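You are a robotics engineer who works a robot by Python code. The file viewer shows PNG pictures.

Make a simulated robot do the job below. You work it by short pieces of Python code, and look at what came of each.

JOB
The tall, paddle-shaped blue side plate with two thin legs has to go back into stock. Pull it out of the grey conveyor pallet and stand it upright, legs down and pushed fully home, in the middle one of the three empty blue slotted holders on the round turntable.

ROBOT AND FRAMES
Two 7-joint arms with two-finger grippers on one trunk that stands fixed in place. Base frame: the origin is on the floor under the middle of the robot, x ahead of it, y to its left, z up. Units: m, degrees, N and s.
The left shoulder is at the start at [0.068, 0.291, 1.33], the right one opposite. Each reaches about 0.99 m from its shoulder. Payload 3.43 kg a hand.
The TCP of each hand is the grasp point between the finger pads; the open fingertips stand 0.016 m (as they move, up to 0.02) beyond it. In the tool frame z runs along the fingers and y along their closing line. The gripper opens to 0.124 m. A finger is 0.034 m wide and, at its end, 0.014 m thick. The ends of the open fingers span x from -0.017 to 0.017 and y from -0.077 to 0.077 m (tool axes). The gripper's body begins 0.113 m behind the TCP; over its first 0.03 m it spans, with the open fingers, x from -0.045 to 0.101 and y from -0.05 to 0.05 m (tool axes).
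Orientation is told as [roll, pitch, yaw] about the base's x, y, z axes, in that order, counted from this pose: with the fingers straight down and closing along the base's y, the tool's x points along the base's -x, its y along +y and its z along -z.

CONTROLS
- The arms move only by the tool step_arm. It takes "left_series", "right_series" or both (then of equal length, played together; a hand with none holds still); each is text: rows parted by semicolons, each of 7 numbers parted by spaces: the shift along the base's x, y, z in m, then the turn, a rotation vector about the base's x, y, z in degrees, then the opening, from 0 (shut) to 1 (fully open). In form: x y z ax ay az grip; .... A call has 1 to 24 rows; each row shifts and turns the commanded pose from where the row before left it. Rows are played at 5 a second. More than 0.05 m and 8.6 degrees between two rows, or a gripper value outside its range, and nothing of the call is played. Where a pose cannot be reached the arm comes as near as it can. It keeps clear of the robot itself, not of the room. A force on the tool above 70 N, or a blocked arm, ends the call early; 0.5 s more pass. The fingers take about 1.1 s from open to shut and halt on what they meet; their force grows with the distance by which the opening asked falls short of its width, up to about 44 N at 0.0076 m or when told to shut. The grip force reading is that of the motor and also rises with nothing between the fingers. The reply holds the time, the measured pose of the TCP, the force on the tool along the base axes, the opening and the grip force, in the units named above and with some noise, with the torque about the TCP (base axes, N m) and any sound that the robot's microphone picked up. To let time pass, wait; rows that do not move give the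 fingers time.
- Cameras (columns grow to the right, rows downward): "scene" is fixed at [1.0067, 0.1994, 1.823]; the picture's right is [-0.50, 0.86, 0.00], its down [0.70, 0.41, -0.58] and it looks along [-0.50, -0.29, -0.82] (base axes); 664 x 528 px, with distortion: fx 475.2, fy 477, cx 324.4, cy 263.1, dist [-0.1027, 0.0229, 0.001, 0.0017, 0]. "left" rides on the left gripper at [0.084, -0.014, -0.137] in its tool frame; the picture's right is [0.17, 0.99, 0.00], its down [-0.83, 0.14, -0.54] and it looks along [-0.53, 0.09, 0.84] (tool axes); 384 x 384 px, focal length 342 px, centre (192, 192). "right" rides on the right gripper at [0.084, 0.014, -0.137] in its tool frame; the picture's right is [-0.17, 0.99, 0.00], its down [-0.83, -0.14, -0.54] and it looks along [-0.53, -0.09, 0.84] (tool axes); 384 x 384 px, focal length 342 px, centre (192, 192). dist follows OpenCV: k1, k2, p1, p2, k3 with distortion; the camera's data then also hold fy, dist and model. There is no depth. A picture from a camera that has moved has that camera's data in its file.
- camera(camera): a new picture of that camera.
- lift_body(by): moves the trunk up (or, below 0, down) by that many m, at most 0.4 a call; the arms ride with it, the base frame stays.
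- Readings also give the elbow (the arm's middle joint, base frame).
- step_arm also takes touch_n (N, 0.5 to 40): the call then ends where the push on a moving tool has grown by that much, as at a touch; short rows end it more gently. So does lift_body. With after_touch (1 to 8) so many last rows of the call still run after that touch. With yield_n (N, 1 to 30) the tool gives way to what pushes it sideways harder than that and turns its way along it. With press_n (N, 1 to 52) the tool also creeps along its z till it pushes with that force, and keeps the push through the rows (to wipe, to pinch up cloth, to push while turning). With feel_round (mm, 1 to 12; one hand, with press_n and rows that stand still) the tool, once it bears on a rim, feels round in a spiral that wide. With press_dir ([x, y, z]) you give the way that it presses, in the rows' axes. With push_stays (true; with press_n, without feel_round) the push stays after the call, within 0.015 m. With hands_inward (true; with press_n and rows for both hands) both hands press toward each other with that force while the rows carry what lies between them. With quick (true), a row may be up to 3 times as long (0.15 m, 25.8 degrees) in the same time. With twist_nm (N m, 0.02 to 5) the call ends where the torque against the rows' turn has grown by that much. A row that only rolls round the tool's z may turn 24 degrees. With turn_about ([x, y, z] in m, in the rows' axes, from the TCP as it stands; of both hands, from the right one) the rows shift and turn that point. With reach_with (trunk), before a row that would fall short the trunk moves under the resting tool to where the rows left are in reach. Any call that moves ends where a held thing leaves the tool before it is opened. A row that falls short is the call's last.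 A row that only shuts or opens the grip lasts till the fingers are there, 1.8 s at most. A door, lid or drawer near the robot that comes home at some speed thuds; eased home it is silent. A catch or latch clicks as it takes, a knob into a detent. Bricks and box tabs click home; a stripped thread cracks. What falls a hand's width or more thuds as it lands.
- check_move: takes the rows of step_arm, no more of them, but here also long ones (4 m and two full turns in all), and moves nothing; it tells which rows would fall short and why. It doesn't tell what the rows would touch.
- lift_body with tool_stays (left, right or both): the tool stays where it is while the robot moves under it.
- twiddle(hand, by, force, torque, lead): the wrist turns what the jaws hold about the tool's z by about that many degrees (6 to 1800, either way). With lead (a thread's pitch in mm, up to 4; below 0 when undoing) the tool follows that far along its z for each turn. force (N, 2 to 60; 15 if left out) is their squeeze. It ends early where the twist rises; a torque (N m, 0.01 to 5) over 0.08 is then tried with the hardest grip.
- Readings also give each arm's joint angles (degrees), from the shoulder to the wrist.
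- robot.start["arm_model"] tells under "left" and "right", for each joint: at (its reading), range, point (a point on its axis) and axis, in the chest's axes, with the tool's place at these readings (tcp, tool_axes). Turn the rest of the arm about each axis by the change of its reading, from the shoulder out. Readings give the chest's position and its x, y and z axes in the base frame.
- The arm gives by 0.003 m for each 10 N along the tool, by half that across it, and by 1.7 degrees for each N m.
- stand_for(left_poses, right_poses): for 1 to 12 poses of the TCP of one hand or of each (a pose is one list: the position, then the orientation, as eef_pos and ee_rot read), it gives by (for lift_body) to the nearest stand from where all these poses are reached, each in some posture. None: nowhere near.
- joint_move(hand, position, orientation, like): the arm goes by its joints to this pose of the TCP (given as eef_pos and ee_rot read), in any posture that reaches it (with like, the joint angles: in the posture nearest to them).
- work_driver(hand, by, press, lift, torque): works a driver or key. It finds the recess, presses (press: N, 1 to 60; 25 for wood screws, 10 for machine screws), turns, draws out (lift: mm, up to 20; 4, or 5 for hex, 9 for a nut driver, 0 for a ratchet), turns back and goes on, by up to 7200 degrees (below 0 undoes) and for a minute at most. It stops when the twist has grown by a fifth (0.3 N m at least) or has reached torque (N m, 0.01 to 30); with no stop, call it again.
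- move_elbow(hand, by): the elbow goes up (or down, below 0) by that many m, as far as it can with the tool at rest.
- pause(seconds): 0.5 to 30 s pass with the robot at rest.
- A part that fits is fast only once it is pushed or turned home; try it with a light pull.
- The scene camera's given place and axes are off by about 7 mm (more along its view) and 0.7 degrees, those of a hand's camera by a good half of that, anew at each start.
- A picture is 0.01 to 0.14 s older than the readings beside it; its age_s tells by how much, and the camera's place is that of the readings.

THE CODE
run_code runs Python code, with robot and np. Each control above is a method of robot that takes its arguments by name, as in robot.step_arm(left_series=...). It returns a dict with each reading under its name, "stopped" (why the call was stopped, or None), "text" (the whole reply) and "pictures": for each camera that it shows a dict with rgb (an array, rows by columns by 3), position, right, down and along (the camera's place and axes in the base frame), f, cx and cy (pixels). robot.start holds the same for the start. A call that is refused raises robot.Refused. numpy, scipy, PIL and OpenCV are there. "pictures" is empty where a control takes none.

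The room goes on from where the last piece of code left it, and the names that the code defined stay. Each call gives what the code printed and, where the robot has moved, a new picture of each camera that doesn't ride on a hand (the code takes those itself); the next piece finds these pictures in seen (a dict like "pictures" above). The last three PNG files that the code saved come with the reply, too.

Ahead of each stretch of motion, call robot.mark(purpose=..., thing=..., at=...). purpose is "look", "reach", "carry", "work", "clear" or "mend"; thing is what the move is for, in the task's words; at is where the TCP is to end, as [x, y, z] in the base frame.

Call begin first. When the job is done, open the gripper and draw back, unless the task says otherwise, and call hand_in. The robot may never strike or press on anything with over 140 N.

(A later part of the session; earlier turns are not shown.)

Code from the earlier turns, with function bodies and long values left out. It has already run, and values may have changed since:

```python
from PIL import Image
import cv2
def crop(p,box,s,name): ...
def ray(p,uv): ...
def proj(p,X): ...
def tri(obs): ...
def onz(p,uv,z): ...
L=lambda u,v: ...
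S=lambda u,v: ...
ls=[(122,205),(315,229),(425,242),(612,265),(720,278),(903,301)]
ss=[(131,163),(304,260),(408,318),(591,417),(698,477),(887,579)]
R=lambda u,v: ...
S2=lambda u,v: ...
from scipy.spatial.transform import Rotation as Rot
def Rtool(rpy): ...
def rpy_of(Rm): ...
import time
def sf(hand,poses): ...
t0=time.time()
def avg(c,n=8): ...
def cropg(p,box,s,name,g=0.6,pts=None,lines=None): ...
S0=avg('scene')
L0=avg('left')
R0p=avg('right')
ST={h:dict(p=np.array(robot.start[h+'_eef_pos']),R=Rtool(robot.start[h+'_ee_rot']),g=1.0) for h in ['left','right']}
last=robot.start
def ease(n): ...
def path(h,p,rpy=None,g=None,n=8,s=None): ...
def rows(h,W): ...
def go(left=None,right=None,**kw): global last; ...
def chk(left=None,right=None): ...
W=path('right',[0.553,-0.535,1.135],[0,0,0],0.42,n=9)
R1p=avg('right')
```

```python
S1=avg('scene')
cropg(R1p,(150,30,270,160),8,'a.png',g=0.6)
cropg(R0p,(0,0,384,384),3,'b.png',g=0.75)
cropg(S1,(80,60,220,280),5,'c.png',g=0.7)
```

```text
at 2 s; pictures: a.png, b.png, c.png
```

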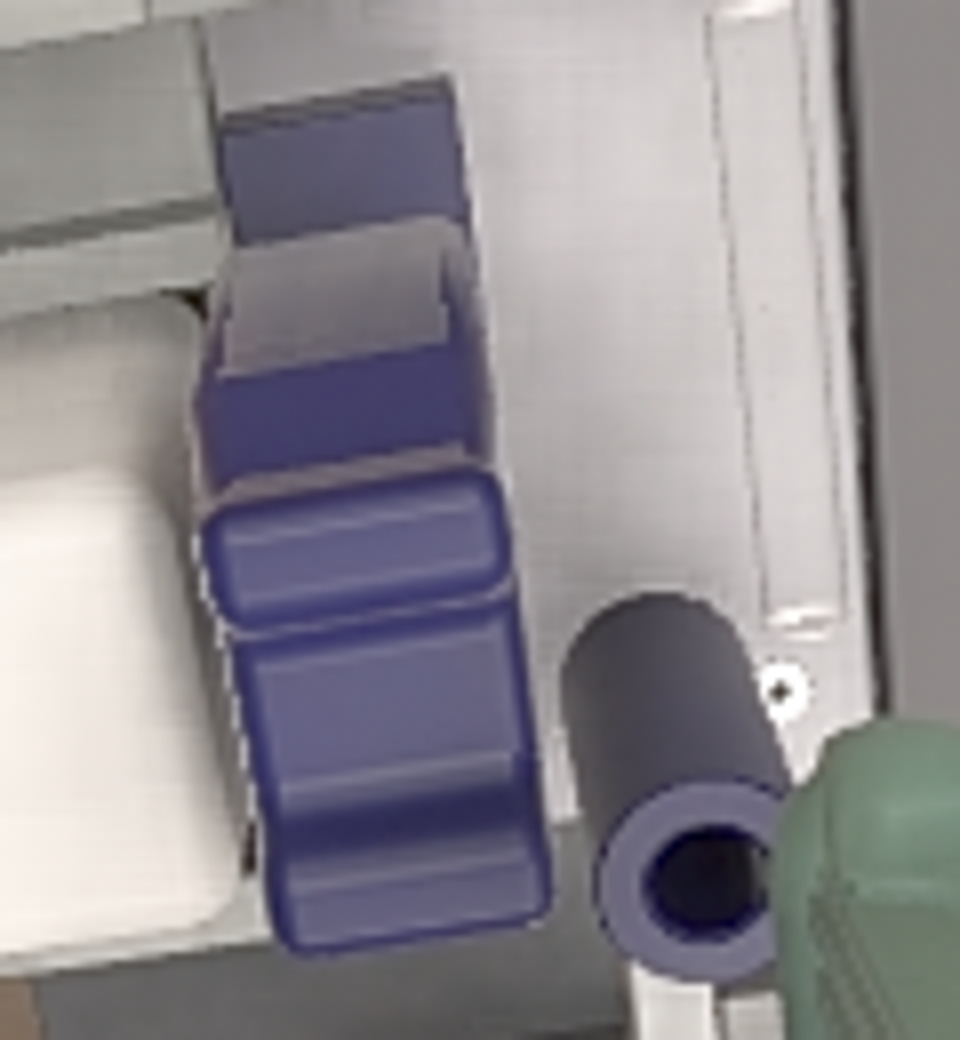

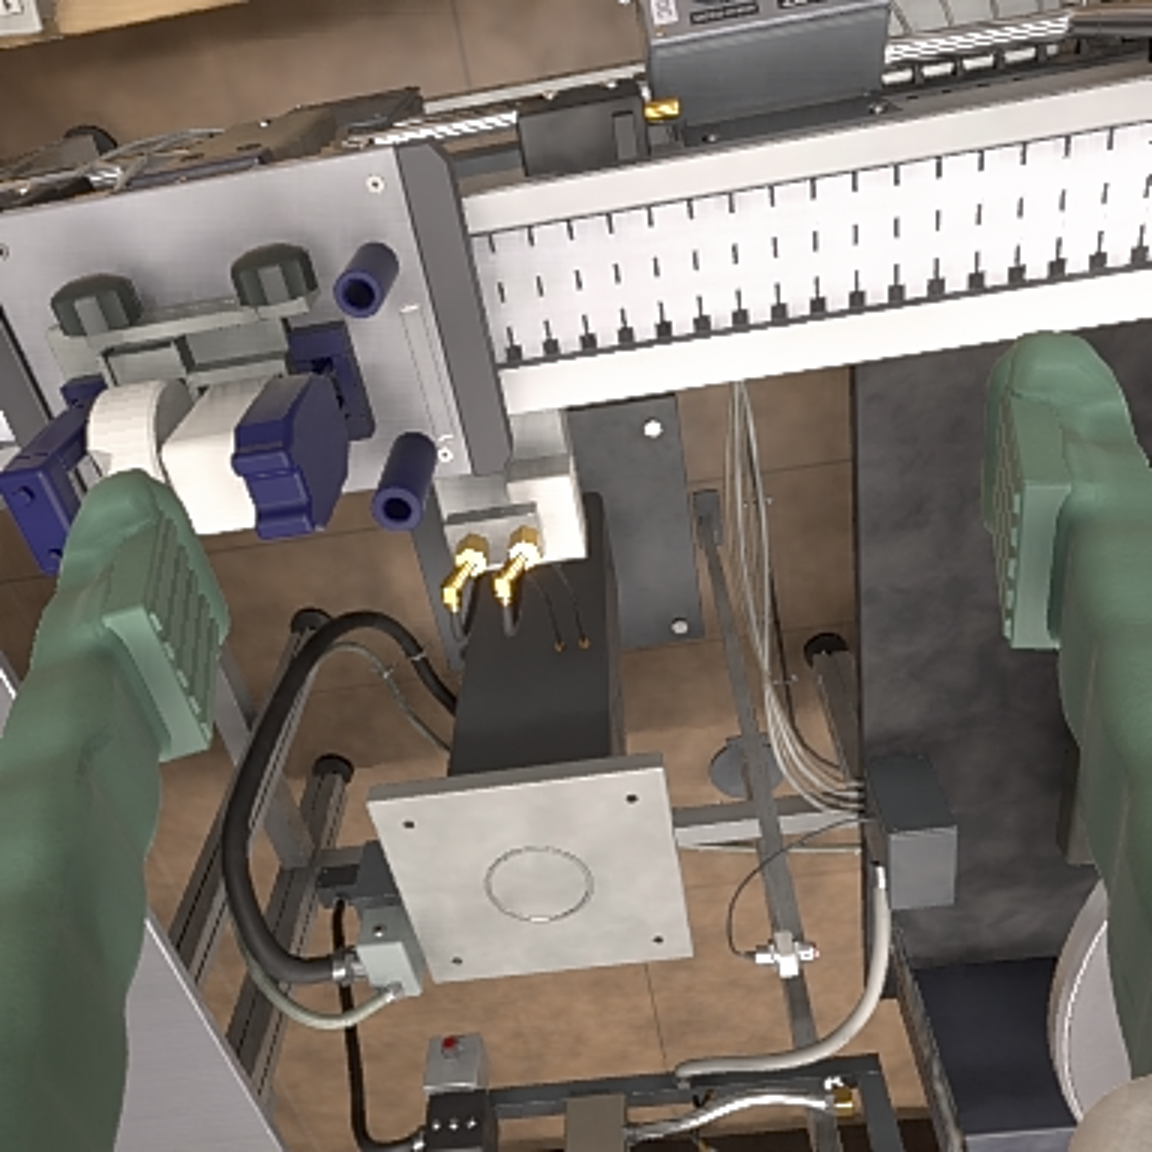

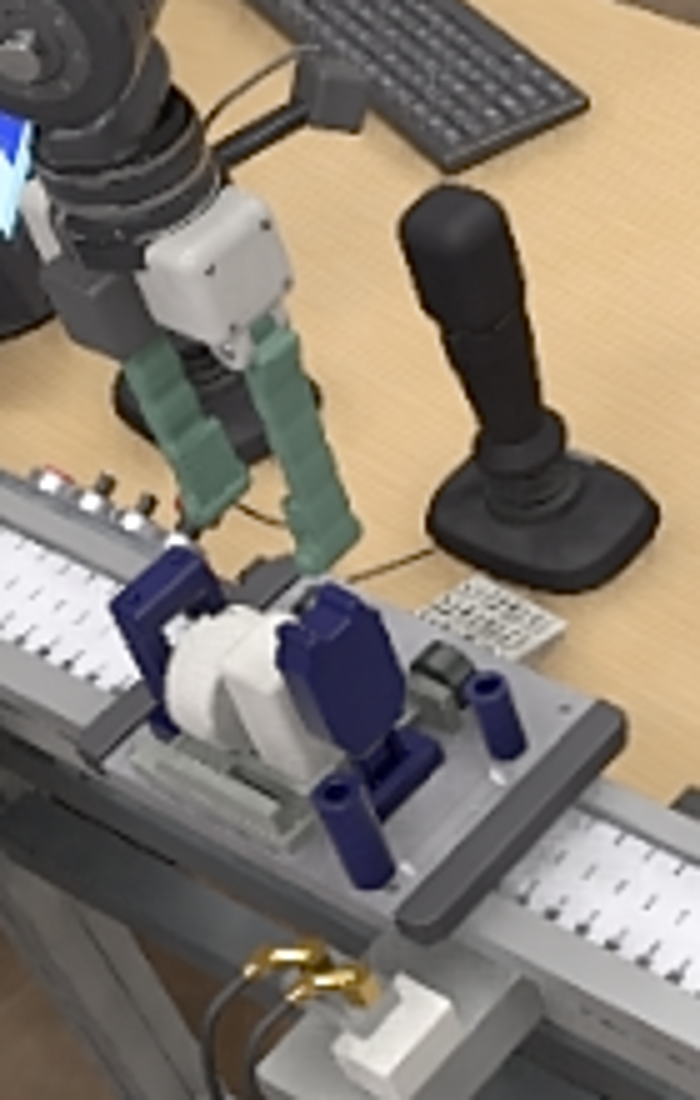

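```python
from scipy.optimize import least_squares
def adj(p,x):
    # x: 3 translation (camera frame), 3 rotvec (camera frame)
    q=dict(p);M=np.stack([p['right'],p['down'],p['along']],1)
    u,s,vt=np.linalg.svd(M);M=u@vt
    q['position']=p['position']+M@x[:3];M2=M@Rot.from_rotvec(x[3:6]).as_matrix()
    q['right'],q['down'],q['along']=M2.T;return q
V={'S':(S0,'scene'),'L0':(L0,'left'),'R0':(R0p,'right'),'R1':(R1p,'right')}
t3=lambda u,v:(u/3,v/3); s11=lambda u,v:(100+u/11,160+v/11); r8=lambda u,v:(150+u/8,30+v/8); r11=lambda u,v:(45+u/11,100+v/11)
def blob(p,uv,r=3,dark=True):
    g=p['rgbf'].mean(2);u,v=uv
    for _ in range(3):
        i,j=int(v),int(u);w=g[max(i-r,0):i+r+1,max(j-r,0):j+r+1]
        yy,xx=np.mgrid[max(i-r,0):i+r+1,max(j-r,0):j+r+1]
        w=(np.median(w)-w) if dark else (w-np.median(w)); w=np.clip(w-0.25*w.max(),0,None)
        u,v=(w*(xx+.5)).sum()/w.sum(),(w*(yy+.5)).sum()/w.sum()
    return (u,v)
F={
'tubeA':{'R0':t3(358.5,293),'R1':t3(696,35),'S':s11(852,408)},
'tubeB':{'R0':t3(397.5,509),'R1':r8(705,883),'S':s11(523,642)},
'scrB':{'R0':t3(445,455),'R1':r8(780,691),'S':s11(645,850)},
'scrA':{'R0':t3(375,184),'S':(80+679/6,140+371/6)},
'h1':{'R0':blob(R0p,t3(408,825)),'R1':blob(R1p,t3(521,864)),'S':blob(S0,(7,405))},
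'h2':{'R0':blob(R0p,t3(631,798)),'R1':blob(R1p,t3(798,834)),'S':blob(S0,(66,453))},
'h3':{'R0':blob(R0p,t3(457,961)),'R1':blob(R1p,t3(564,1023))},
'h4':{'R0':blob(R0p,t3(657,940)),'R1':blob(R1p,t3(809,1000))},
'bolt':{'R0':blob(R0p,t3(680,627),4,False),'R1':blob(R1p,t3(774,626),4,False)},
'hc':{'R0':r11(770,78),'R1':r8(450,76)},
}
for i,(a,b) in enumerate(zip(ls,ss)): F['hs%d'%i]={'L0':L(*a),'S':S(*b)}
print(F['h1'],F['h2'])
def BA(F,V,extra=None,verbose=True):
    names=list(F);cams=['scene','left','right'];vs=[v for v in V if v!='S']
    X0=np.array([tri([(V[v][0],uv) for v,uv in F[n].items()])[0] for n in names])
    def unpack(x):
        c={k:x[6*i:6*i+6] for i,k in enumerate(cams)}
        e={v:x[18+6*i:24+6*i] for i,v in enumerate(vs)};e['S']=np.zeros(6)
        return c,e,x[18+6*len(vs):].reshape(-1,3)
    def res(x):
        c,e,X=unpack(x);A={v:adj(V[v][0],c[V[v][1]]+e[v]) for v in V};o=[]
        for n,Xn in zip(names,X):
            for v,uv in F[n].items(): o+=list((proj(A[v],Xn)[0]-uv)/0.3)
        o+=list(c['scene']/[.005,.005,.009,.008,.008,.008])
        for k in cams[1:]: o+=list(c[k]/[.003,.003,.004,.005,.005,.005])
        for v in vs:o+=list(e[v]/[.0003,.0003,.0003,.0007,.0007,.0007])
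        if extra:o+=list(extra(c,A,dict(zip(names,X))))
        return np.array(o)
    s=least_squares(res,np.r_[np.zeros(18+6*len(vs)),X0.ravel()],x_scale=0.001)
    c,e,X=unpack(s.x);A={v:adj(V[v][0],c[V[v][1]]+e[v]) for v in V}
    sd=np.sqrt(np.diag(np.linalg.inv(s.jac.T@s.jac)));cs,_,Xs=unpack(sd)
    if verbose:
        print('cost',s.cost)
        for k in cams:print(k,c[k][:3]*1000,np.degrees(c[k][3:]),'sd',cs[k][:3]*1000,np.degrees(cs[k][3:]))
        for n,Xn,sn in zip(names,X,Xs):print(n,Xn,sn*1000,{v:np.round(proj(A[v],Xn)[0]-uv,2).tolist() for v,uv in F[n].items()})
    return c,A,dict(zip(names,X))
c,A,X=BA(F,V)
cropg(R1p,(85,110,300,250),5,'a.png',g=0.8)
im=np.concatenate([R0p['rgbf'][100:270,0:90],R0p['rgbf'][100:270,294:384]],1)
cropg({'rgbf':im},(0,0,180,170),6,'b.png',g=0.8)
```

```text
{'R0': (np.float64(136.41559426012762), np.float64(274.97114198074956)), 'R1': (np.float64(173.8785604639263), np.float64(288.3841037011769)), 'S': (np.float64(6.457401451464906), np.float64(405.589979701736))} {'R0': (np.float64(210.61174512601045), np.float64(266.2010433274594)), 'R1': (np.float64(266.11558184681877), np.float64(278.32106882531775)), 'S': (np.float64(65.58055314354606), np.float64(453.61726671881394))}
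cost 4.3702484280393605
scene [ 3.0174 -0.2178 -2.0501] [-0.0261  0.3098  0.5639] sd [3.8225 4.0605 5.516 ] [0.2466 0.2199 0.1993]
left [-0.435   0.0646 -1.3836] [-0.0246 -0.0052 -0.0071] sd [2.5435 2.9964 3.1861] [0.2835 0.2466 0.2844]
right [-0.3323  0.2079  2.2061] [-0.0136  0.1174 -0.1502] sd [2.6968 2.8309 3.5471] [0.1837 0.1642 0.2204]
tubeA [ 0.4992 -0.496   0.9901] [3.2081 2.823  3.754 ] {'R0': [0.06, 0.29], 'R1': [-0.07, -0.15], 'S': [0.09, 0.09]}
tubeB [ 0.5945 -0.5017  1.0059] [3.2114 2.7984 3.726 ] {'R0': [0.1, 0.15], 'R1': [-0.03, -0.12], 'S': [-0.1, -0.03]}
scrB [ 0.5971 -0.4863  0.9486] [3.2821 2.8548 3.8855] {'R0': [0.12, -0.14], 'R1': [-0.06, 0.1], 'S': [0.0, -0.09]}
scrA [ 0.4652 -0.4871  0.9458] [3.2955 2.9181 4.0945] {'R0': [-0.02, 0.02], 'S': [0.06, 0.0]}
h1 [ 1.0877 -0.6649  0.7095] [4.9892 4.0175 5.9359] {'R0': [-0.08, -0.07], 'R1': [0.09, 0.01], 'S': [-0.05, -0.01]}
h2 [ 1.0888 -0.4466  0.7092] [4.8411 3.4392 5.7055] {'R0': [-0.06, 0.03], 'R1': [0.03, -0.01], 'S': [0.02, 0.01]}
h3 [ 1.3002 -0.6661  0.7073] [10.955   4.7809  9.1301] {'R0': [0.04, -0.07], 'R1': [-0.03, 0.06]}
h4 [ 1.299  -0.4463  0.7093] [8.899  3.8328 7.7763] {'R0': [-0.01, 0.04], 'R1': [0.01, -0.03]}
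bolt [ 1.3731 -0.3743  0.0519] [15.5103  5.0814 21.1343] {'R0': [-0.0, -0.07], 'R1': [0.0, 0.06]}
hc [ 0.5212 -0.5166  0.9499] [3.252  2.8654 4.0964] {'R0': [-0.19, -0.25], 'R1': [0.11, 0.15]}
hs0 [0.765  0.1035 0.9839] [3.1244 3.0418 5.8158] {'L0': [0.02, -0.0], 'S': [-0.02, -0.01]}
hs1 [0.7652 0.1531 0.9838] [3.172  3.1818 5.8734] {'L0': [-0.11, 0.01], 'S': [0.1, 0.02]}
hs2 [0.7654 0.182  0.9834] [3.2029 3.2932 5.9178] {'L0': [-0.04, 0.0], 'S': [0.04, 0.01]}
hs3 [0.7653 0.2316 0.9834] [3.2589 3.5292 5.9997] {'L0': [0.08, -0.01], 'S': [-0.08, -0.01]}
hs4 [0.7656 0.2604 0.9831] [3.2954 3.6924 6.0595] {'L0': [0.01, -0.0], 'S': [-0.01, -0.0]}
hs5 [0.7657 0.31   0.9831] [3.3602 4.009  6.1662] {'L0': [0.03, -0.0], 'S': [-0.03, 0.0]}
at 2 s; pictures: a.png, b.png
```

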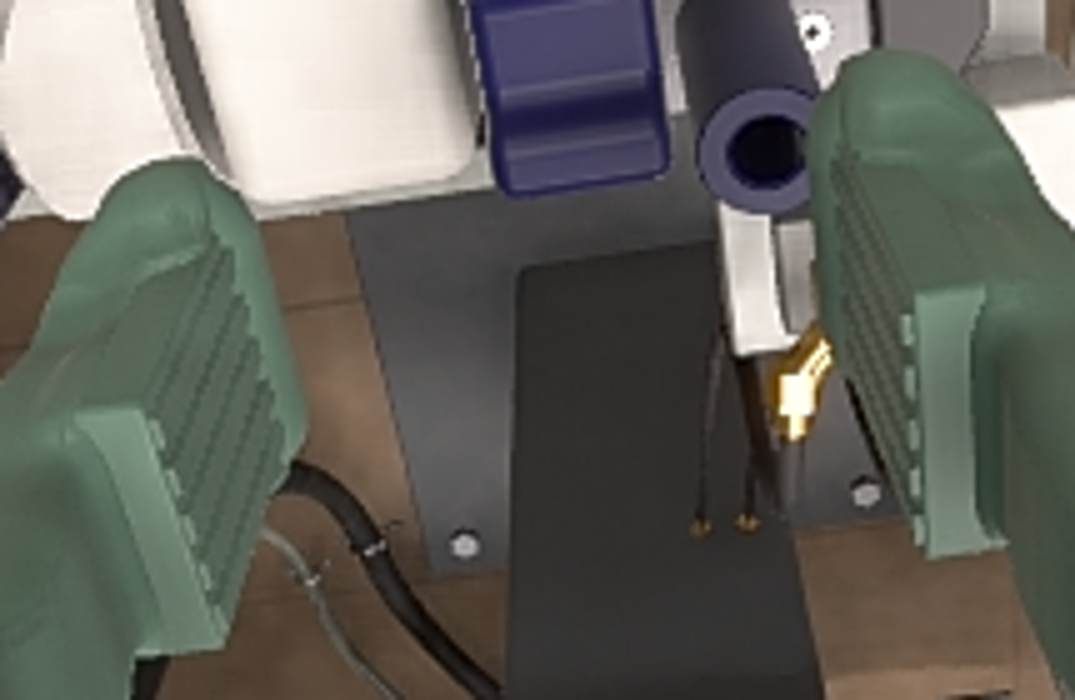

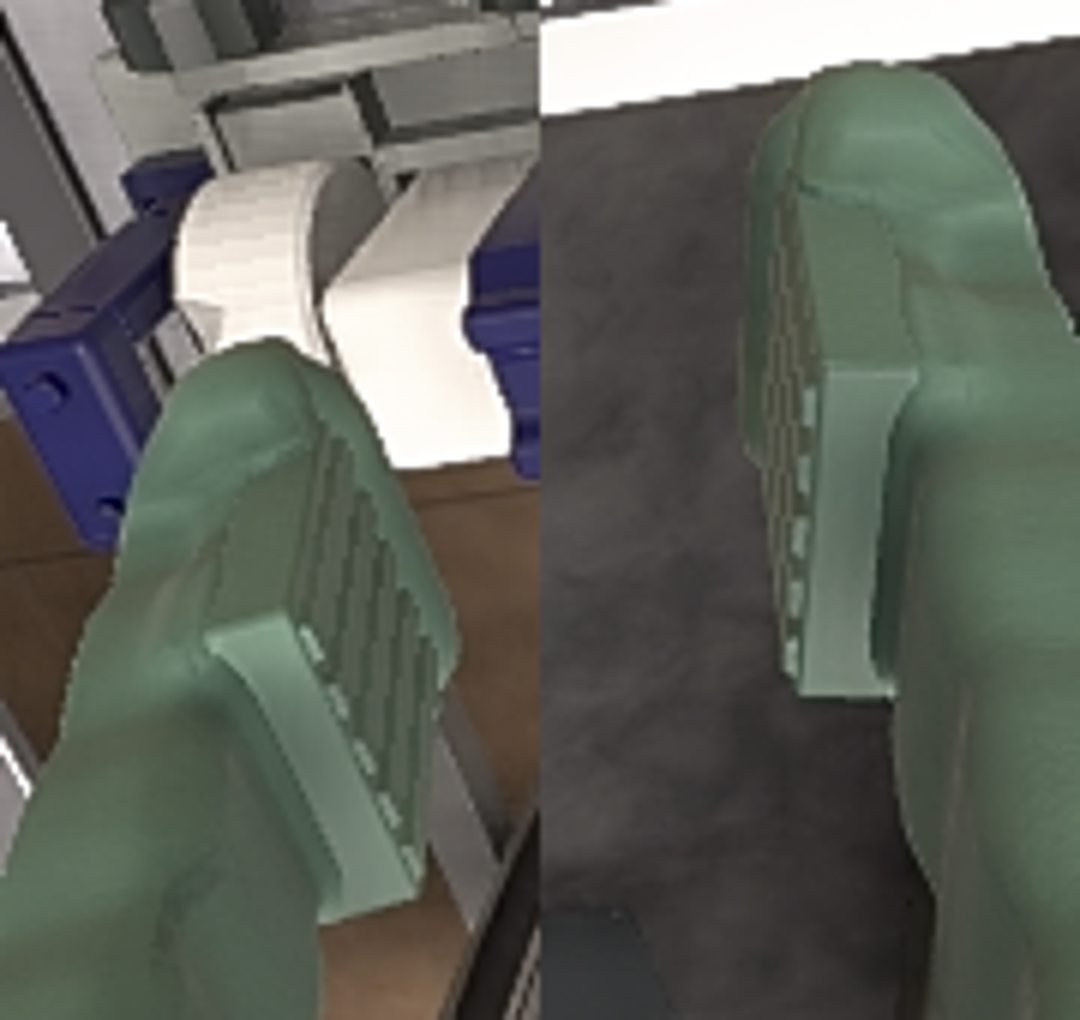

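```python
def mount(p,pos,rpy):
    Rt=Rtool(rpy);q={k:p[k] for k in ['f','cx','cy']}
    q['position']=Rt.T@(p['position']-np.array(pos))
    for k in ['right','down','along']:q[k]=Rt.T@p[k]
    return q
MR=mount(R0p,robot.start['right_eef_pos'],robot.start['right_ee_rot']);MR1=mount(R1p,last['right_eef_pos'],last['right_ee_rot'])
ML=mount(L0,robot.start['left_eef_pos'],robot.start['left_ee_rot'])
print(MR,MR1,ML,sep='\n')
f5=lambda u,v:(85+u/5,110+v/5)
pads=[('right',0.0518,{(1,-1):f5(140,409),(-1,-1):f5(222,647),(1,1):f5(917,295),(-1,1):f5(927,557)}),
      ('right',0.1238,{(1,-1):(285/6,100+614/6),(-1,-1):(415/6,100+898/6),(1,1):(204+822/6,100+371/6),(-1,1):(204+802/6,100+694/6)})]
def padres(x):
    m=adj(MR,x[:6]);a,e=x[6:8];o=[]
    for k,(h,gap,d) in enumerate(pads):
        for (sx,sy),uv in d.items(): o+=list((proj(m,[sx*a,sy*(gap/2+e),x[8+k]])[0]-uv)/0.4)
    return np.r_[o,x[:6]/[.003,.003,.004,.005,.005,.005]]
s=least_squares(padres,np.r_[np.zeros(6),.013,.001,-.015,-.015],x_scale=.001)
print(s.cost,s.x[:3]*1000,np.degrees(s.x[3:6]),s.x[6:],np.sqrt(np.diag(np.linalg.inv(s.jac.T@s.jac)))*1000,s.fun)
im=np.concatenate([L0['rgbf'][100:270,0:90],L0['rgbf'][100:270,294:384]],1)
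cropg({'rgbf':im},(0,0,180,170),6,'b.png',g=0.8)
```

```text
{'f': 341.5, 'cx': 192.0, 'cy': 192.0, 'position': array([ 0.084 ,  0.0144, -0.1378]), 'right': array([-0.1665,  0.986 , -0.0005]), 'down': array([-0.8297, -0.1403, -0.5405]), 'along': array([-0.533 , -0.0895,  0.8414])}
{'f': 341.5, 'cx': 192.0, 'cy': 192.0, 'position': array([ 0.0837,  0.015 , -0.137 ]), 'right': array([-0.1653,  0.9862, -0.001 ]), 'down': array([-0.8302, -0.1397, -0.5396]), 'along': array([-0.5324, -0.0884,  0.8419])}
{'f': 341.5, 'cx': 192.0, 'cy': 192.0, 'position': array([ 0.085 , -0.0145, -0.135 ]), 'right': array([0.1663, 0.986 , 0.0004]), 'down': array([-0.8302,  0.1402, -0.5396]), 'along': array([-0.5322,  0.0894,  0.842 ])}
28.09285959267524 [ -1.6285 -14.656  -16.7387] [ 0.526   0.0606 -0.3025] [0.0168 0.0151 0.0103 0.008 ] [0.744  2.0329 3.1068 4.4532 3.6007 1.2334 0.1272 0.2833 3.7372 3.7147] [ 0.1132 -1.1743 -0.1791  0.1255 -1.2551  1.3238  0.4143  0.0991 -0.3541
  0.9298  0.3914 -0.3373  1.4957 -0.9599 -0.6983 -0.3608 -0.5428 -4.8853
 -4.1847  1.8362  0.2115 -1.0558]
at 2 s; pictures: b.png
```

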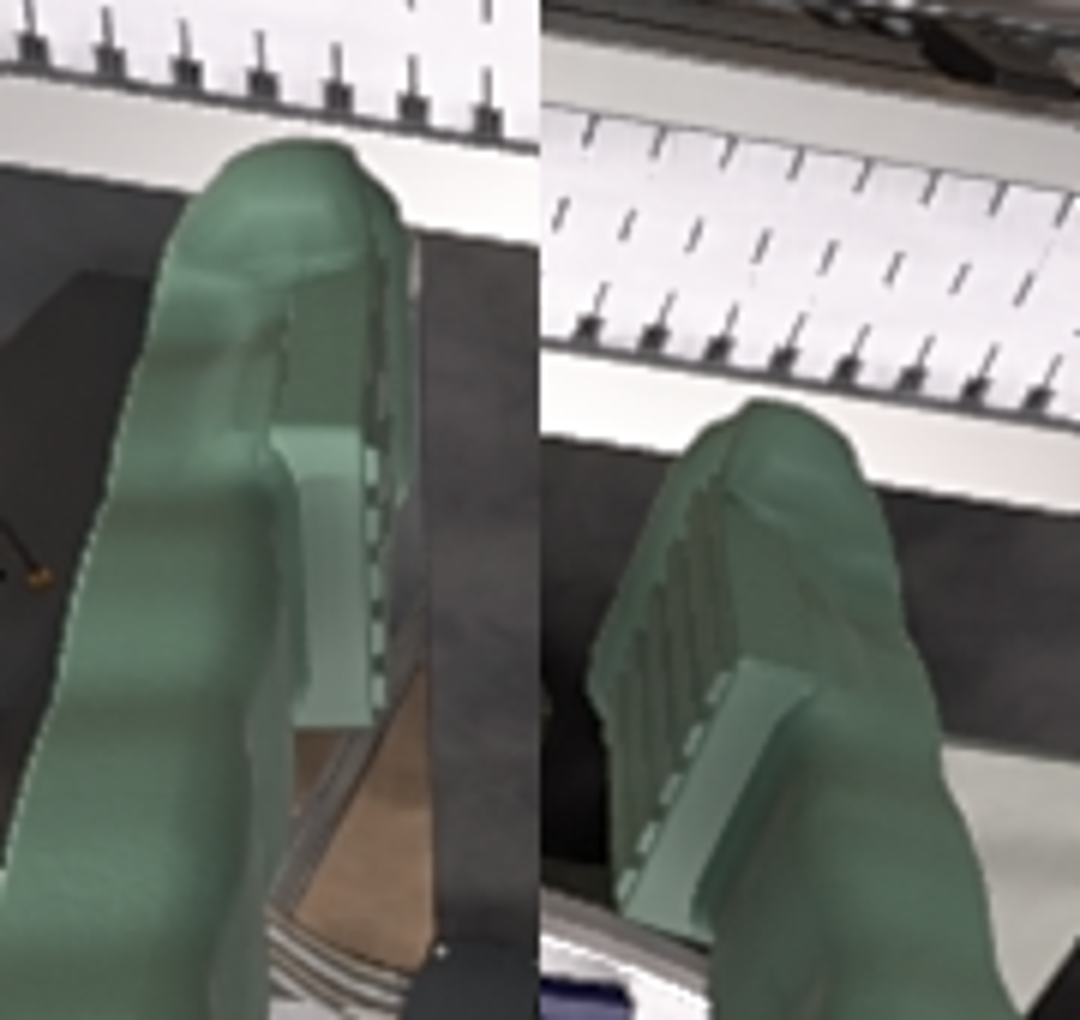

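```python
pads=pads[:2]+[('left',0.1241,{(1,-1):(360/6,100+427/6),(-1,-1):(370/6,100+724/6),(1,1):(204+742/6,100+659/6),(-1,1):(204+623/6,100+917/6)})]
def padres(x):
    m={'right':adj(MR,x[:6]),'left':adj(ML,x[6:12])};a=x[12];o=[]
    for k,(h,gap,d) in enumerate(pads):
        k=min(k,1)
        for (sx,sy),uv in d.items(): o+=list((proj(m[h],[sx*a,sy*(gap/2+x[15+k]),x[13+k]])[0]-uv)/0.4)
    return np.r_[o,x[:12]/([.003,.003,.004,.005,.005,.005]*2)]
s=least_squares(padres,np.r_[np.zeros(12),.013,-.015,-.015,0,0],x_scale=.001)
print(s.cost,s.x[:3]*1000,np.degrees(s.x[3:6]),s.x[6:9]*1000,np.degrees(s.x[9:12]),s.x[12:],np.sqrt(np.diag(np.linalg.inv(s.jac.T@s.jac)))*1000,s.fun,sep='\n')
# information from pads only (priors removed), marginalised
J=s.jac[:-12];r0=s.fun[:-12];Jc,Jn=J[:,:12],J[:,12:]
Pn=np.eye(len(J))-Jn@np.linalg.pinv(Jn);xp=s.x[:12].copy();Jpad=Pn@Jc;rpad=Pn@r0
def extra(c,A,X): return rpad+Jpad@(np.r_[c['right'],c['left']]-xp)
c,A,X=BA(F,V,extra)
print('plate')
for n,a,b in [('ear near -y',r11(378,598),r8(226,545)),('ear near +y',r11(540,568),r8(478,500)),('far ear -y',r11(462,838),r8(290,885)),('far ear +y',r11(625,812),r8(528,848)),
 ('side top -y',r11(383,462),r8(222,375)),('side top +y',r11(545,437),r8(448,340)),('side bot -y',r11(510,288),r8(235,252)),('side bot +y',r11(640,268),r8(443,218)),
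 ('notch far +y',r11(625,740),r8(516,755)),('white corner',r11(103,548),t3(364,303)),('white far',r11(228,858),t3(408,449))]:
    print(n,tri([(A['R0'],a),(A['R1'],b)]))
print(tri([(A['R0'],r11(228,858)),(A['R1'],t3(408,449)),(A['S'],s11(268,372))]))
```

```text
11.101660591889923
[-1.3986  0.541   7.6175]
[ 0.0879  0.11   -0.266 ]
[-0.7145 -0.0346 -7.0353]
[ 0.1871  0.0784 -0.0501]
[ 0.0127 -0.0168 -0.0186  0.0048 -0.0044]
[0.563  2.1356 2.7222 4.3627 3.6362 1.2319 0.7726 2.193  2.9443 4.5271
 4.4423 1.5009 0.3553 3.7458 3.7058 0.8627 1.6057]
[-0.4584 -1.3896 -0.1846  0.1742 -0.8378  0.9731  0.634   0.1466 -0.306
  0.9434  1.2524 -0.0794  1.2959 -0.8781 -1.3858  0.1705 -0.6698  0.692
  0.4308 -0.7554  0.4211  0.4363 -0.1497 -0.4799 -0.4662  0.1803  1.9044
  0.3068  0.3841 -0.9286 -0.2382 -0.0115 -1.7588  0.653   0.2738 -0.1751]
cost 14.842897708588232
scene [ 2.2802 -1.9823 -2.9206] [-0.2601  0.2915  0.2465] sd [3.5333 3.889  4.6159] [0.1914 0.2035 0.1373]
left [-0.6362  0.3434 -5.8566] [ 0.2244  0.0563 -0.0441] sd [0.6754 2.0875 2.686 ] [0.2553 0.221  0.0856]
right [-1.4727  0.8456  8.6694] [ 0.1094  0.1409 -0.2785] sd [0.3827 2.0522 2.4953] [0.1606 0.1404 0.0691]
tubeA [ 0.5023 -0.4978  0.9849] [2.2144 0.6357 2.9816] {'R0': [0.02, 0.29], 'R1': [-0.04, -0.15], 'S': [0.08, 0.12]}
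tubeB [ 0.5976 -0.5034  1.0005] [2.2799 0.6888 2.9027] {'R0': [0.03, 0.17], 'R1': [-0.01, -0.12], 'S': [-0.04, 0.01]}
scrB [ 0.6001 -0.4879  0.9429] [2.3306 0.8087 3.0068] {'R0': [0.1, -0.15], 'R1': [-0.05, 0.1], 'S': [0.01, -0.08]}
scrA [ 0.4682 -0.489   0.9404] [2.3028 0.8794 3.3922] {'R0': [-0.01, 0.01], 'S': [0.01, 0.0]}
h1 [ 1.0943 -0.6668  0.6994] [3.5263 2.2821 4.0928] {'R0': [-0.01, -0.04], 'R1': [0.05, -0.01], 'S': [-0.06, -0.02]}
h2 [ 1.0944 -0.4472  0.6995] [3.4598 1.9126 3.9366] {'R0': [0.04, 0.05], 'R1': [-0.04, -0.02], 'S': [0.02, -0.01]}
h3 [ 1.3051 -0.6669  0.6988] [10.5905  3.4115  8.4427] {'R0': [0.03, -0.06], 'R1': [-0.03, 0.05]}
h4 [ 1.3029 -0.4466  0.701 ] [8.4123 2.2562 6.9757] {'R0': [-0.02, 0.05], 'R1': [0.01, -0.04]}
bolt [ 1.3758 -0.3745  0.0418] [14.9943  3.8112 20.5979] {'R0': [-0.0, -0.08], 'R1': [0.0, 0.07]}
hc [ 0.5243 -0.5184  0.9444] [2.2735 0.7245 3.3105] {'R0': [-0.2, -0.27], 'R1': [0.12, 0.17]}
hs0 [0.7657 0.1045 0.9807] [2.7803 1.8158 4.1173] {'L0': [0.16, -0.01], 'S': [-0.16, -0.04]}
hs1 [0.7657 0.1544 0.9808] [2.8222 1.9491 4.1663] {'L0': [-0.05, 0.0], 'S': [0.05, 0.01]}
hs2 [0.7657 0.1835 0.9806] [2.8479 2.048  4.1986] {'L0': [-0.02, 0.0], 'S': [0.02, 0.0]}
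hs3 [0.7653 0.2334 0.9809] [2.8924 2.2479 4.2523] {'L0': [0.04, -0.0], 'S': [-0.04, -0.0]}
hs4 [0.7654 0.2624 0.9806] [2.9201 2.3819 4.2885] {'L0': [-0.06, 0.0], 'S': [0.05, 0.0]}
hs5 [0.7652 0.3122 0.9809] [2.9673 2.6352 4.3481] {'L0': [-0.07, 0.0], 'S': [0.07, 0.0]}
plate
ear near -y (array([ 0.537 , -0.5412,  1.0609]), [0.0004243381427212998, 0.0004243381427211918])
ear near +y (array([ 0.5352, -0.5219,  1.0647]), [5.951084063648069e-05, 5.9510840636378166e-05])
far ear -y (array([ 0.5647, -0.5409,  1.0629]), [0.0006226143837549428, 0.0006226143837548783])
far ear +y (array([ 0.5632, -0.5216,  1.0657]), [0.00046960293200549785, 0.0004696029320054952])
side top -y (array([ 0.5269, -0.5402,  1.0499]), [0.000186340941520727, 0.00018634094152082914])
side top +y (array([ 0.527 , -0.5225,  1.0498]), [0.00011630635164921748, 0.0001163063516489645])
side bot -y (array([ 0.5289, -0.5412,  0.9954]), [0.0003845140593546492, 0.00038451405935471306])
side bot +y (array([ 0.5262, -0.5217,  1.0057]), [0.0004193289198824275, 0.00041932891988239113])
notch far +y (array([ 0.558 , -0.5215,  1.0592]), [0.0005142245715751831, 0.0005142245715752707])
white corner (array([ 0.5424, -0.5856,  1.0247]), [0.0005536889499492062, 0.0005536889499491392])
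white far (array([ 0.5789, -0.5824,  1.0323]), [0.00026968456950937495, 0.00026968456950955184])
(array([ 0.5812, -0.584 ,  1.0266]), [0.0013303771343344249, 9.806105725055167e-05, 0.0012458852916848822])
at 2 s; pictures: none, as the robot has not moved
```

```python
def onplane(p,uv,k,val):
    o,d=ray(p,uv);return o+d*(val-o[k])/d[k]
m=adj(MR,c['right'])
print('gap52');
for uv in [f5(140,409),f5(208,243),f5(917,295),f5(845,160)]: print(onplane(m,uv,0,0.0127))
for uv in [f5(305,440),f5(285,465)]: print('far',onplane(m,uv,0,-0.015))
for uv in [f5(180,157),f5(880,50)]: print('near tip',onplane(m,uv,0,0.016))
print('gap124')
for uv in [(285/6,100+614/6),(315/6,100+440/6),(204+822/6,100+371/6),(204+800/6,100+190/6)]: print(onplane(m,uv,0,0.0127))
for uv in [(265/6,100+338/6),(204+860/6,100+63/6)]: print('near tip',onplane(m,uv,0,0.016))
for uv in [r8(350,490),r8(420,938),r8(204,540),r8(505,510),r8(268,900),r8(552,880)]: print(onz(A['R1'],uv,1.0625))
for uv in [r8(220,120),r8(450,76)]: print('holder',onz(A['R1'],uv,0.942))
for uv in [r11(775,100),r11(868,500),r11(722,212),r11(650,222),r11(785,425)]: print('holder top',onz(A['R0'],uv,0.952))
def outline(cx,cy,zt,w=0.025,t=0.011):
    pr=[(0.018,0),(0.018,-0.006),(w,-0.015),(w,-0.064),(0.014,-0.085),(0.014,-0.122)]
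    pr=pr+[(-a,b) for a,b in pr[::-1]];pr.append(pr[0])
    return [np.array([(cx+a,cy+s*t,zt+b) for a,b in pr]) for s in (-1,1)]
O=outline(0.552,-0.5313,1.064)+[np.array([(0.535,-0.548,1.028),(0.582,-0.548,1.028),(0.582,-0.586,1.028),(0.535,-0.586,1.028),(0.535,-0.548,1.028)])]
cropg(S0,(100,160,185,240),11,'a.png',lines=[proj(A['S'],o) for o in O])
cropg(R0p,(45,100,135,190),11,'b.png',g=1,lines=[proj(A['R0'],o) for o in O])
cropg(R1p,(110,30,240,160),8,'c.png',g=1.2,lines=[proj(A['R1'],o) for o in O])
```

```text
gap52
[ 0.0127 -0.0302 -0.0179]
[ 0.0127 -0.0294  0.0104]
[ 0.0127  0.0306 -0.0172]
[0.0127 0.029  0.008 ]
far [-0.015  -0.0277  0.0182]
far [-0.015  -0.0293  0.014 ]
near tip [ 0.016  -0.0336  0.0239]
near tip [0.016  0.0349 0.0238]
gap124
[ 0.0127 -0.0569 -0.0189]
[ 0.0127 -0.064   0.0065]
[ 0.0127  0.0566 -0.0194]
[0.0127 0.0642 0.0061]
near tip [ 0.016  -0.0718  0.0199]
near tip [0.016  0.0731 0.0194]
[ 0.5335 -0.5313  1.0625]
[ 0.5706 -0.5313  1.0625]
[ 0.5355 -0.5428  1.0625]
[ 0.5368 -0.5201  1.0625]
[ 0.5653 -0.543   1.0625]
[ 0.5672 -0.5201  1.0625]
holder [ 0.5249 -0.5442  0.942 ]
holder [ 0.5245 -0.5184  0.942 ]
holder top [ 0.5253 -0.5162  0.952 ]
holder top [ 0.5806 -0.5194  0.952 ]
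holder top [ 0.5385 -0.5271  0.952 ]
holder top [ 0.5383 -0.5366  0.952 ]
holder top [ 0.5683 -0.5273  0.952 ]
at 2 s; pictures: a.png, b.png, c.png
```

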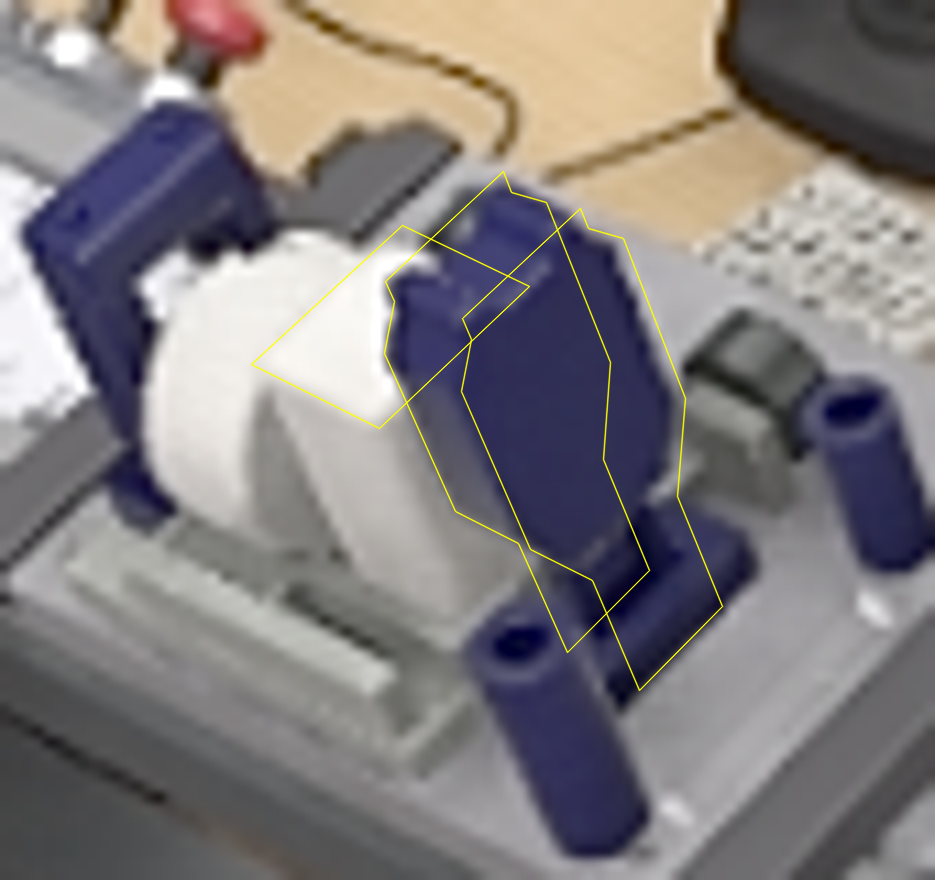

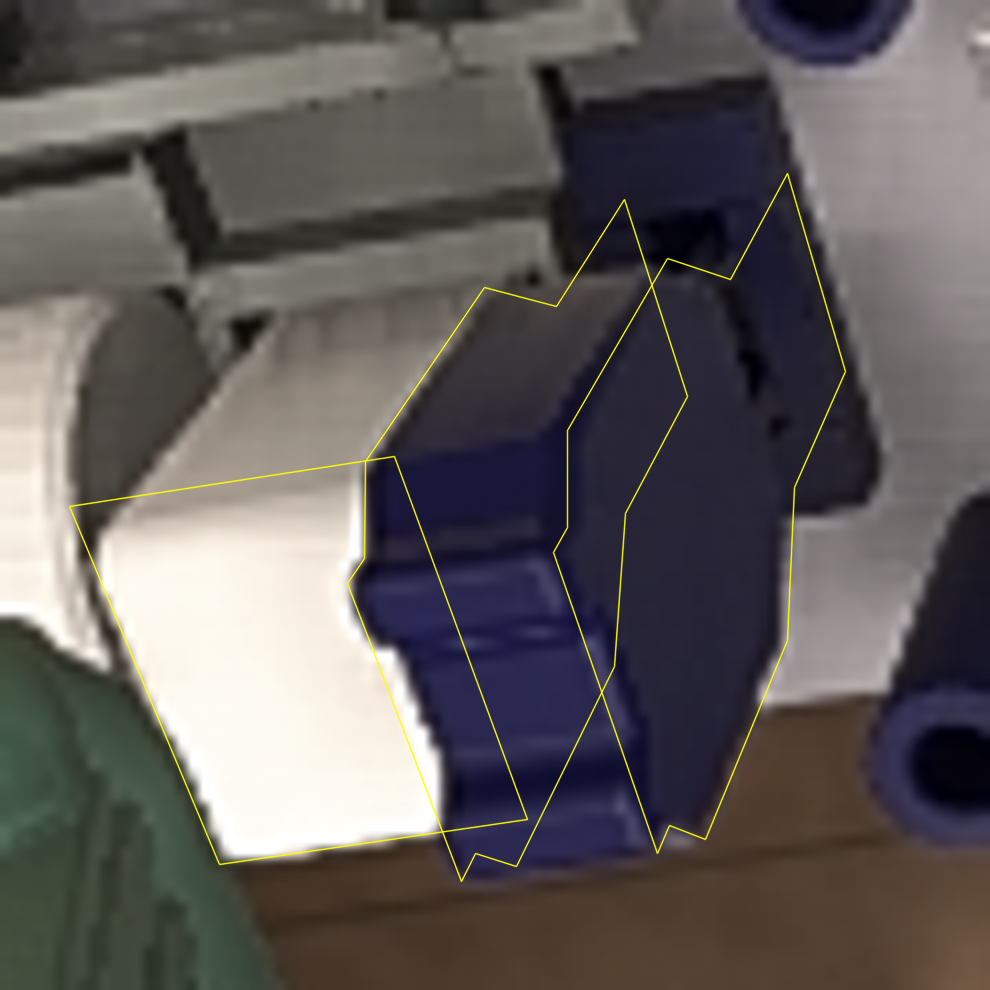

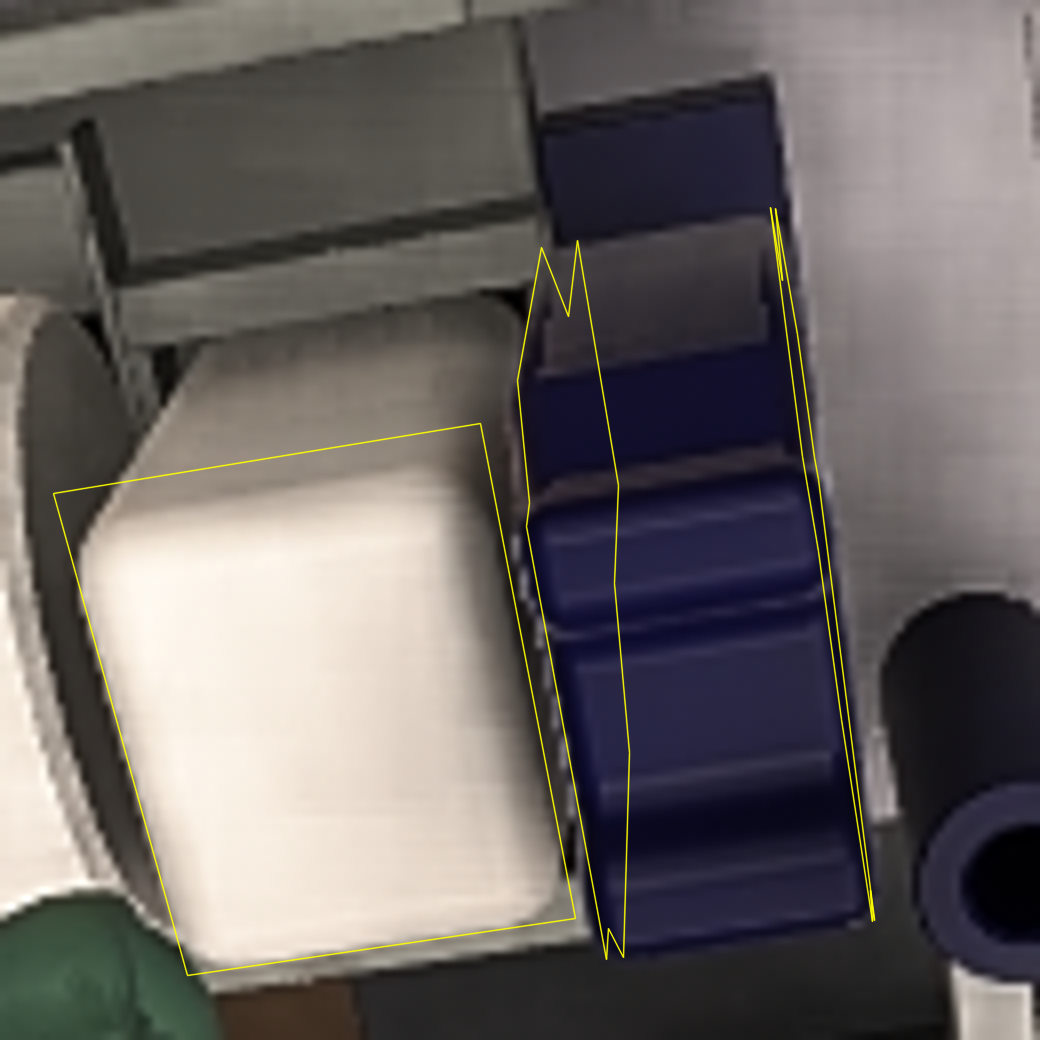

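```python
robot.mark(purpose='reach',thing='blue side plate',at=[0.552,-0.5313,1.057])
go(right=path('right',[0.5518,-0.5312,1.057],[0,0,0],0.34,n=7))
R2p=avg('right');S2p=avg('scene')
A2=adj(R2p,c['right'])
cropg(R2p,(0,0,384,384),3,'a.png',g=0.75,lines=[proj(A2,o) for o in O])
cropg(S2p,(90,130,190,240),9,'b.png')
def tcp_of(p,M):
    Rc=np.stack([p['right'],p['down'],p['along']],1);Rm=np.stack([M['right'],M['down'],M['along']],1)
    u,s_,vt=np.linalg.svd(Rc@Rm.T);Rt=u@vt
    return p['position']-Rt@M['position'],Rt
pp,Rt=tcp_of(R2p,MR);print(pp,rpy_of(Rt))
```

```text
t: 3.9
left_eef_pos: [0.4312, 0.0465, 1.2909]
left_ee_rot: [0.1, 0.0, 0.0]
left_ft_force: [0.1, -0.6, -0.7]
left_ft_torque: [0.0, 0.0, -0.03]
left_finger_gap: 0.1241
left_gripper_force: 0.1
left_joint angles: [167.5, 8.9, -106.6, 104.4, -67.9, 48.6, -172.5]
left_elbow: [0.3095, 0.3186, 1.6352]
right_eef_pos: [0.5504, -0.53, 1.0578]
right_ee_rot: [-0.1, 0.0, 0.0]
right_ft_force: [0.0, 0.3, 0.4]
right_ft_torque: [0.02, -0.02, 0.01]
right_finger_gap: 0.0437
right_gripper_force: 0.0
right_joint angles: [-22.8, 132.7, 24.6, 92.3, -57.7, 26.1, 126.3]
right_elbow: [0.2888, -0.5668, 1.4923]
right joints allow a turn about the tool's z of: [50.0, -310.0]
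trunk travel left (down, up): [-0.484, 0.107]
chest position: [0.0508, -0.0, 1.3389]
chest axes: [[0.9101, 0.0001, -0.4145], [0.0, 1.0, 0.0001], [0.4145, -0.0001, 0.9101]]
[ 0.5513 -0.5301  1.0561] [-0.0056 -0.0702  0.1115]
at 4 s; pictures: scene, a.png, b.png
```

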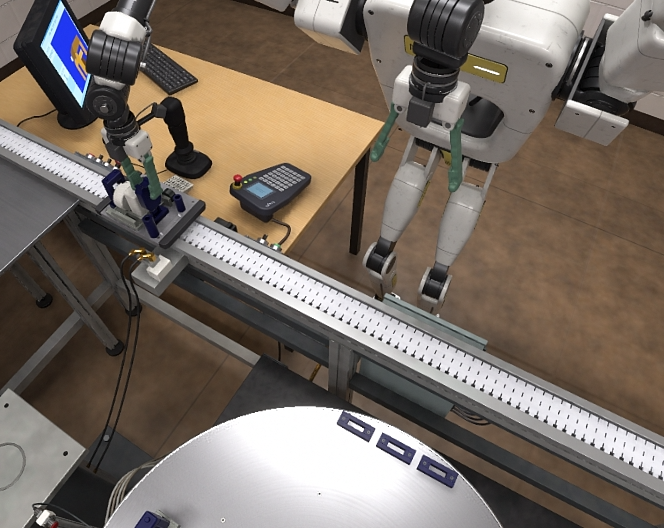

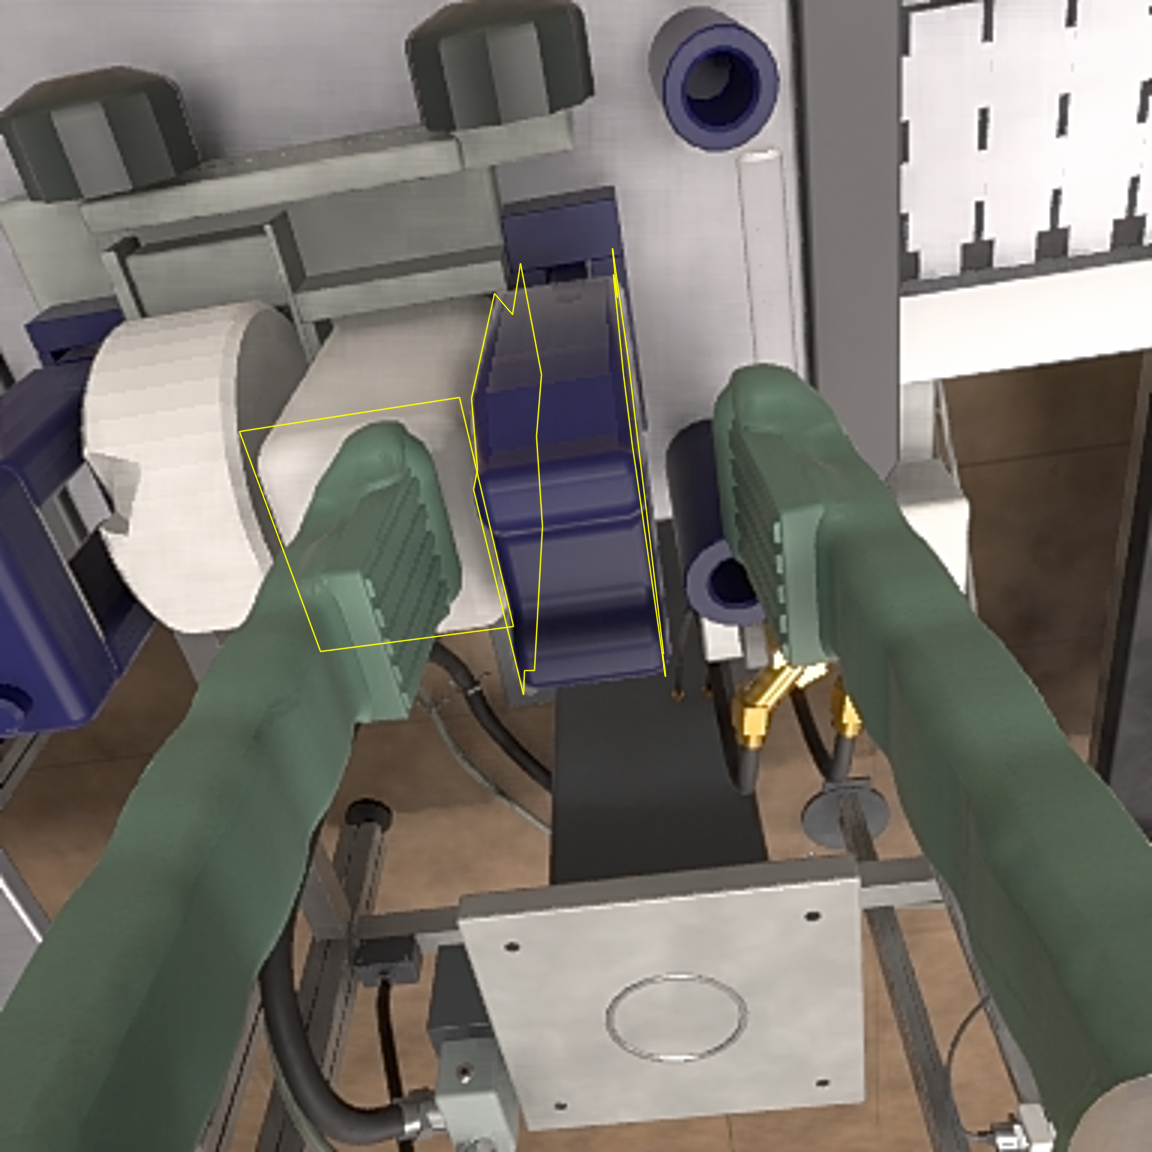

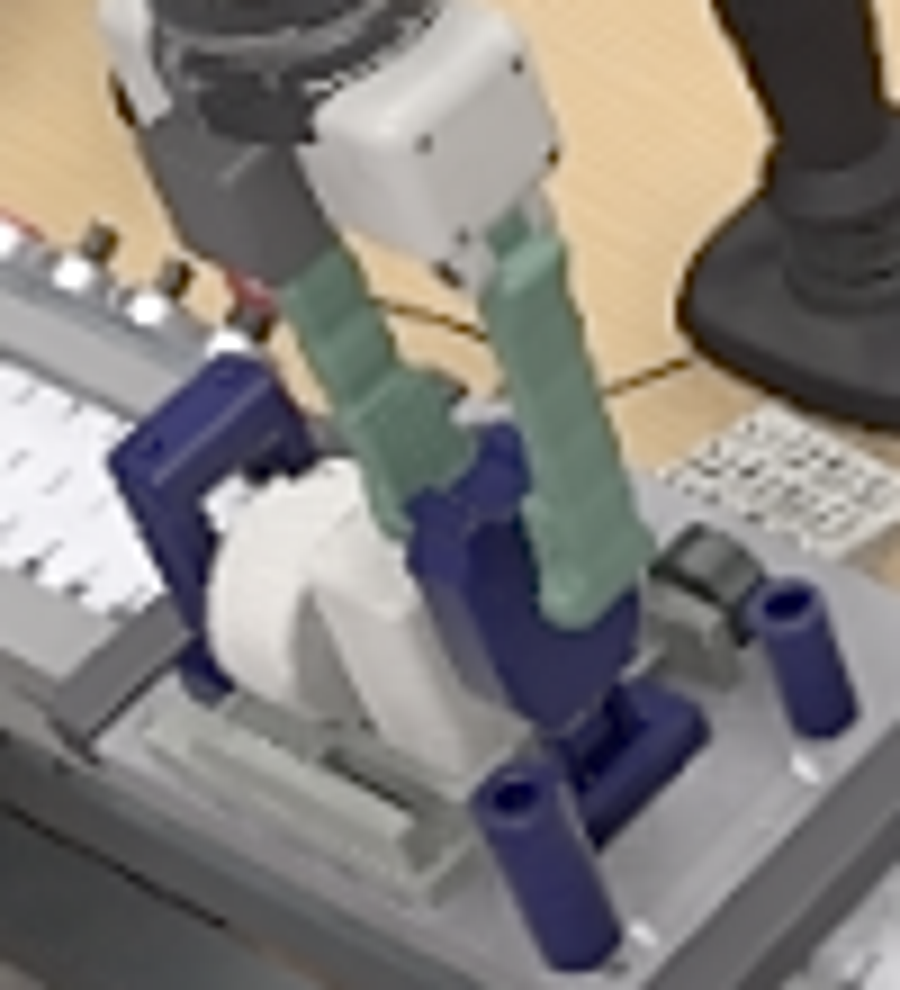

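```python
p=ST['right']['p']+[0.0005,-0.001,0];Rr=ST['right']['R']
go(right=[(p,Rr,0.25),(p,Rr,0.0),(p,Rr,0.0),(p,Rr,0.0)])
R3p=avg('right')
cropg(R3p,(0,0,384,384),3,'a.png',g=0.75,lines=[proj(adj(R3p,c['right']),o) for o in O])
pp,Rt=tcp_of(R3p,MR);print(pp,rpy_of(Rt))
```

```text
t: 5.2
left_eef_pos: [0.4312, 0.0467, 1.2908]
left_ee_rot: [0.1, 0.0, 0.0]
left_ft_force: [-0.1, 0.2, 0.4]
left_mean force: [-0.25, 0.05, 0.27]
left_ft_torque: [-0.01, 0.01, -0.01]
left_finger_gap: 0.1241
left_gripper_force: 0.1
left_joint angles: [167.5, 8.9, -106.6, 104.4, -67.9, 48.6, -172.5]
left_elbow: [0.3095, 0.3186, 1.6352]
right_eef_pos: [0.5522, -0.532, 1.0583]
right_ee_rot: [0.0, 0.0, 0.0]
right_ft_force: [-0.7, 0.3, -0.3]
right_mean force: [-0.33, 0.24, 0.31]
right_ft_torque: [0.02, 0.01, -0.03]
right_finger_gap: 0.0238
right_gripper_force: 43.6
right_joint angles: [-22.9, 132.8, 24.6, 91.9, -57.7, 26.2, 126.1]
right_elbow: [0.2901, -0.5629, 1.4927]
right joints allow a turn about the tool's z of: [50.0, -310.0]
trunk travel left (down, up): [-0.484, 0.107]
chest position: [0.0508, 0.0001, 1.3389]
chest axes: [[0.9101, 0.0, -0.4144], [0.0, 1.0, 0.0], [0.4144, 0.0, 0.9101]]
[ 0.5528 -0.5317  1.0562] [-0.1637 -0.      0.0796]
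at 5 s; pictures: scene, a.png
```

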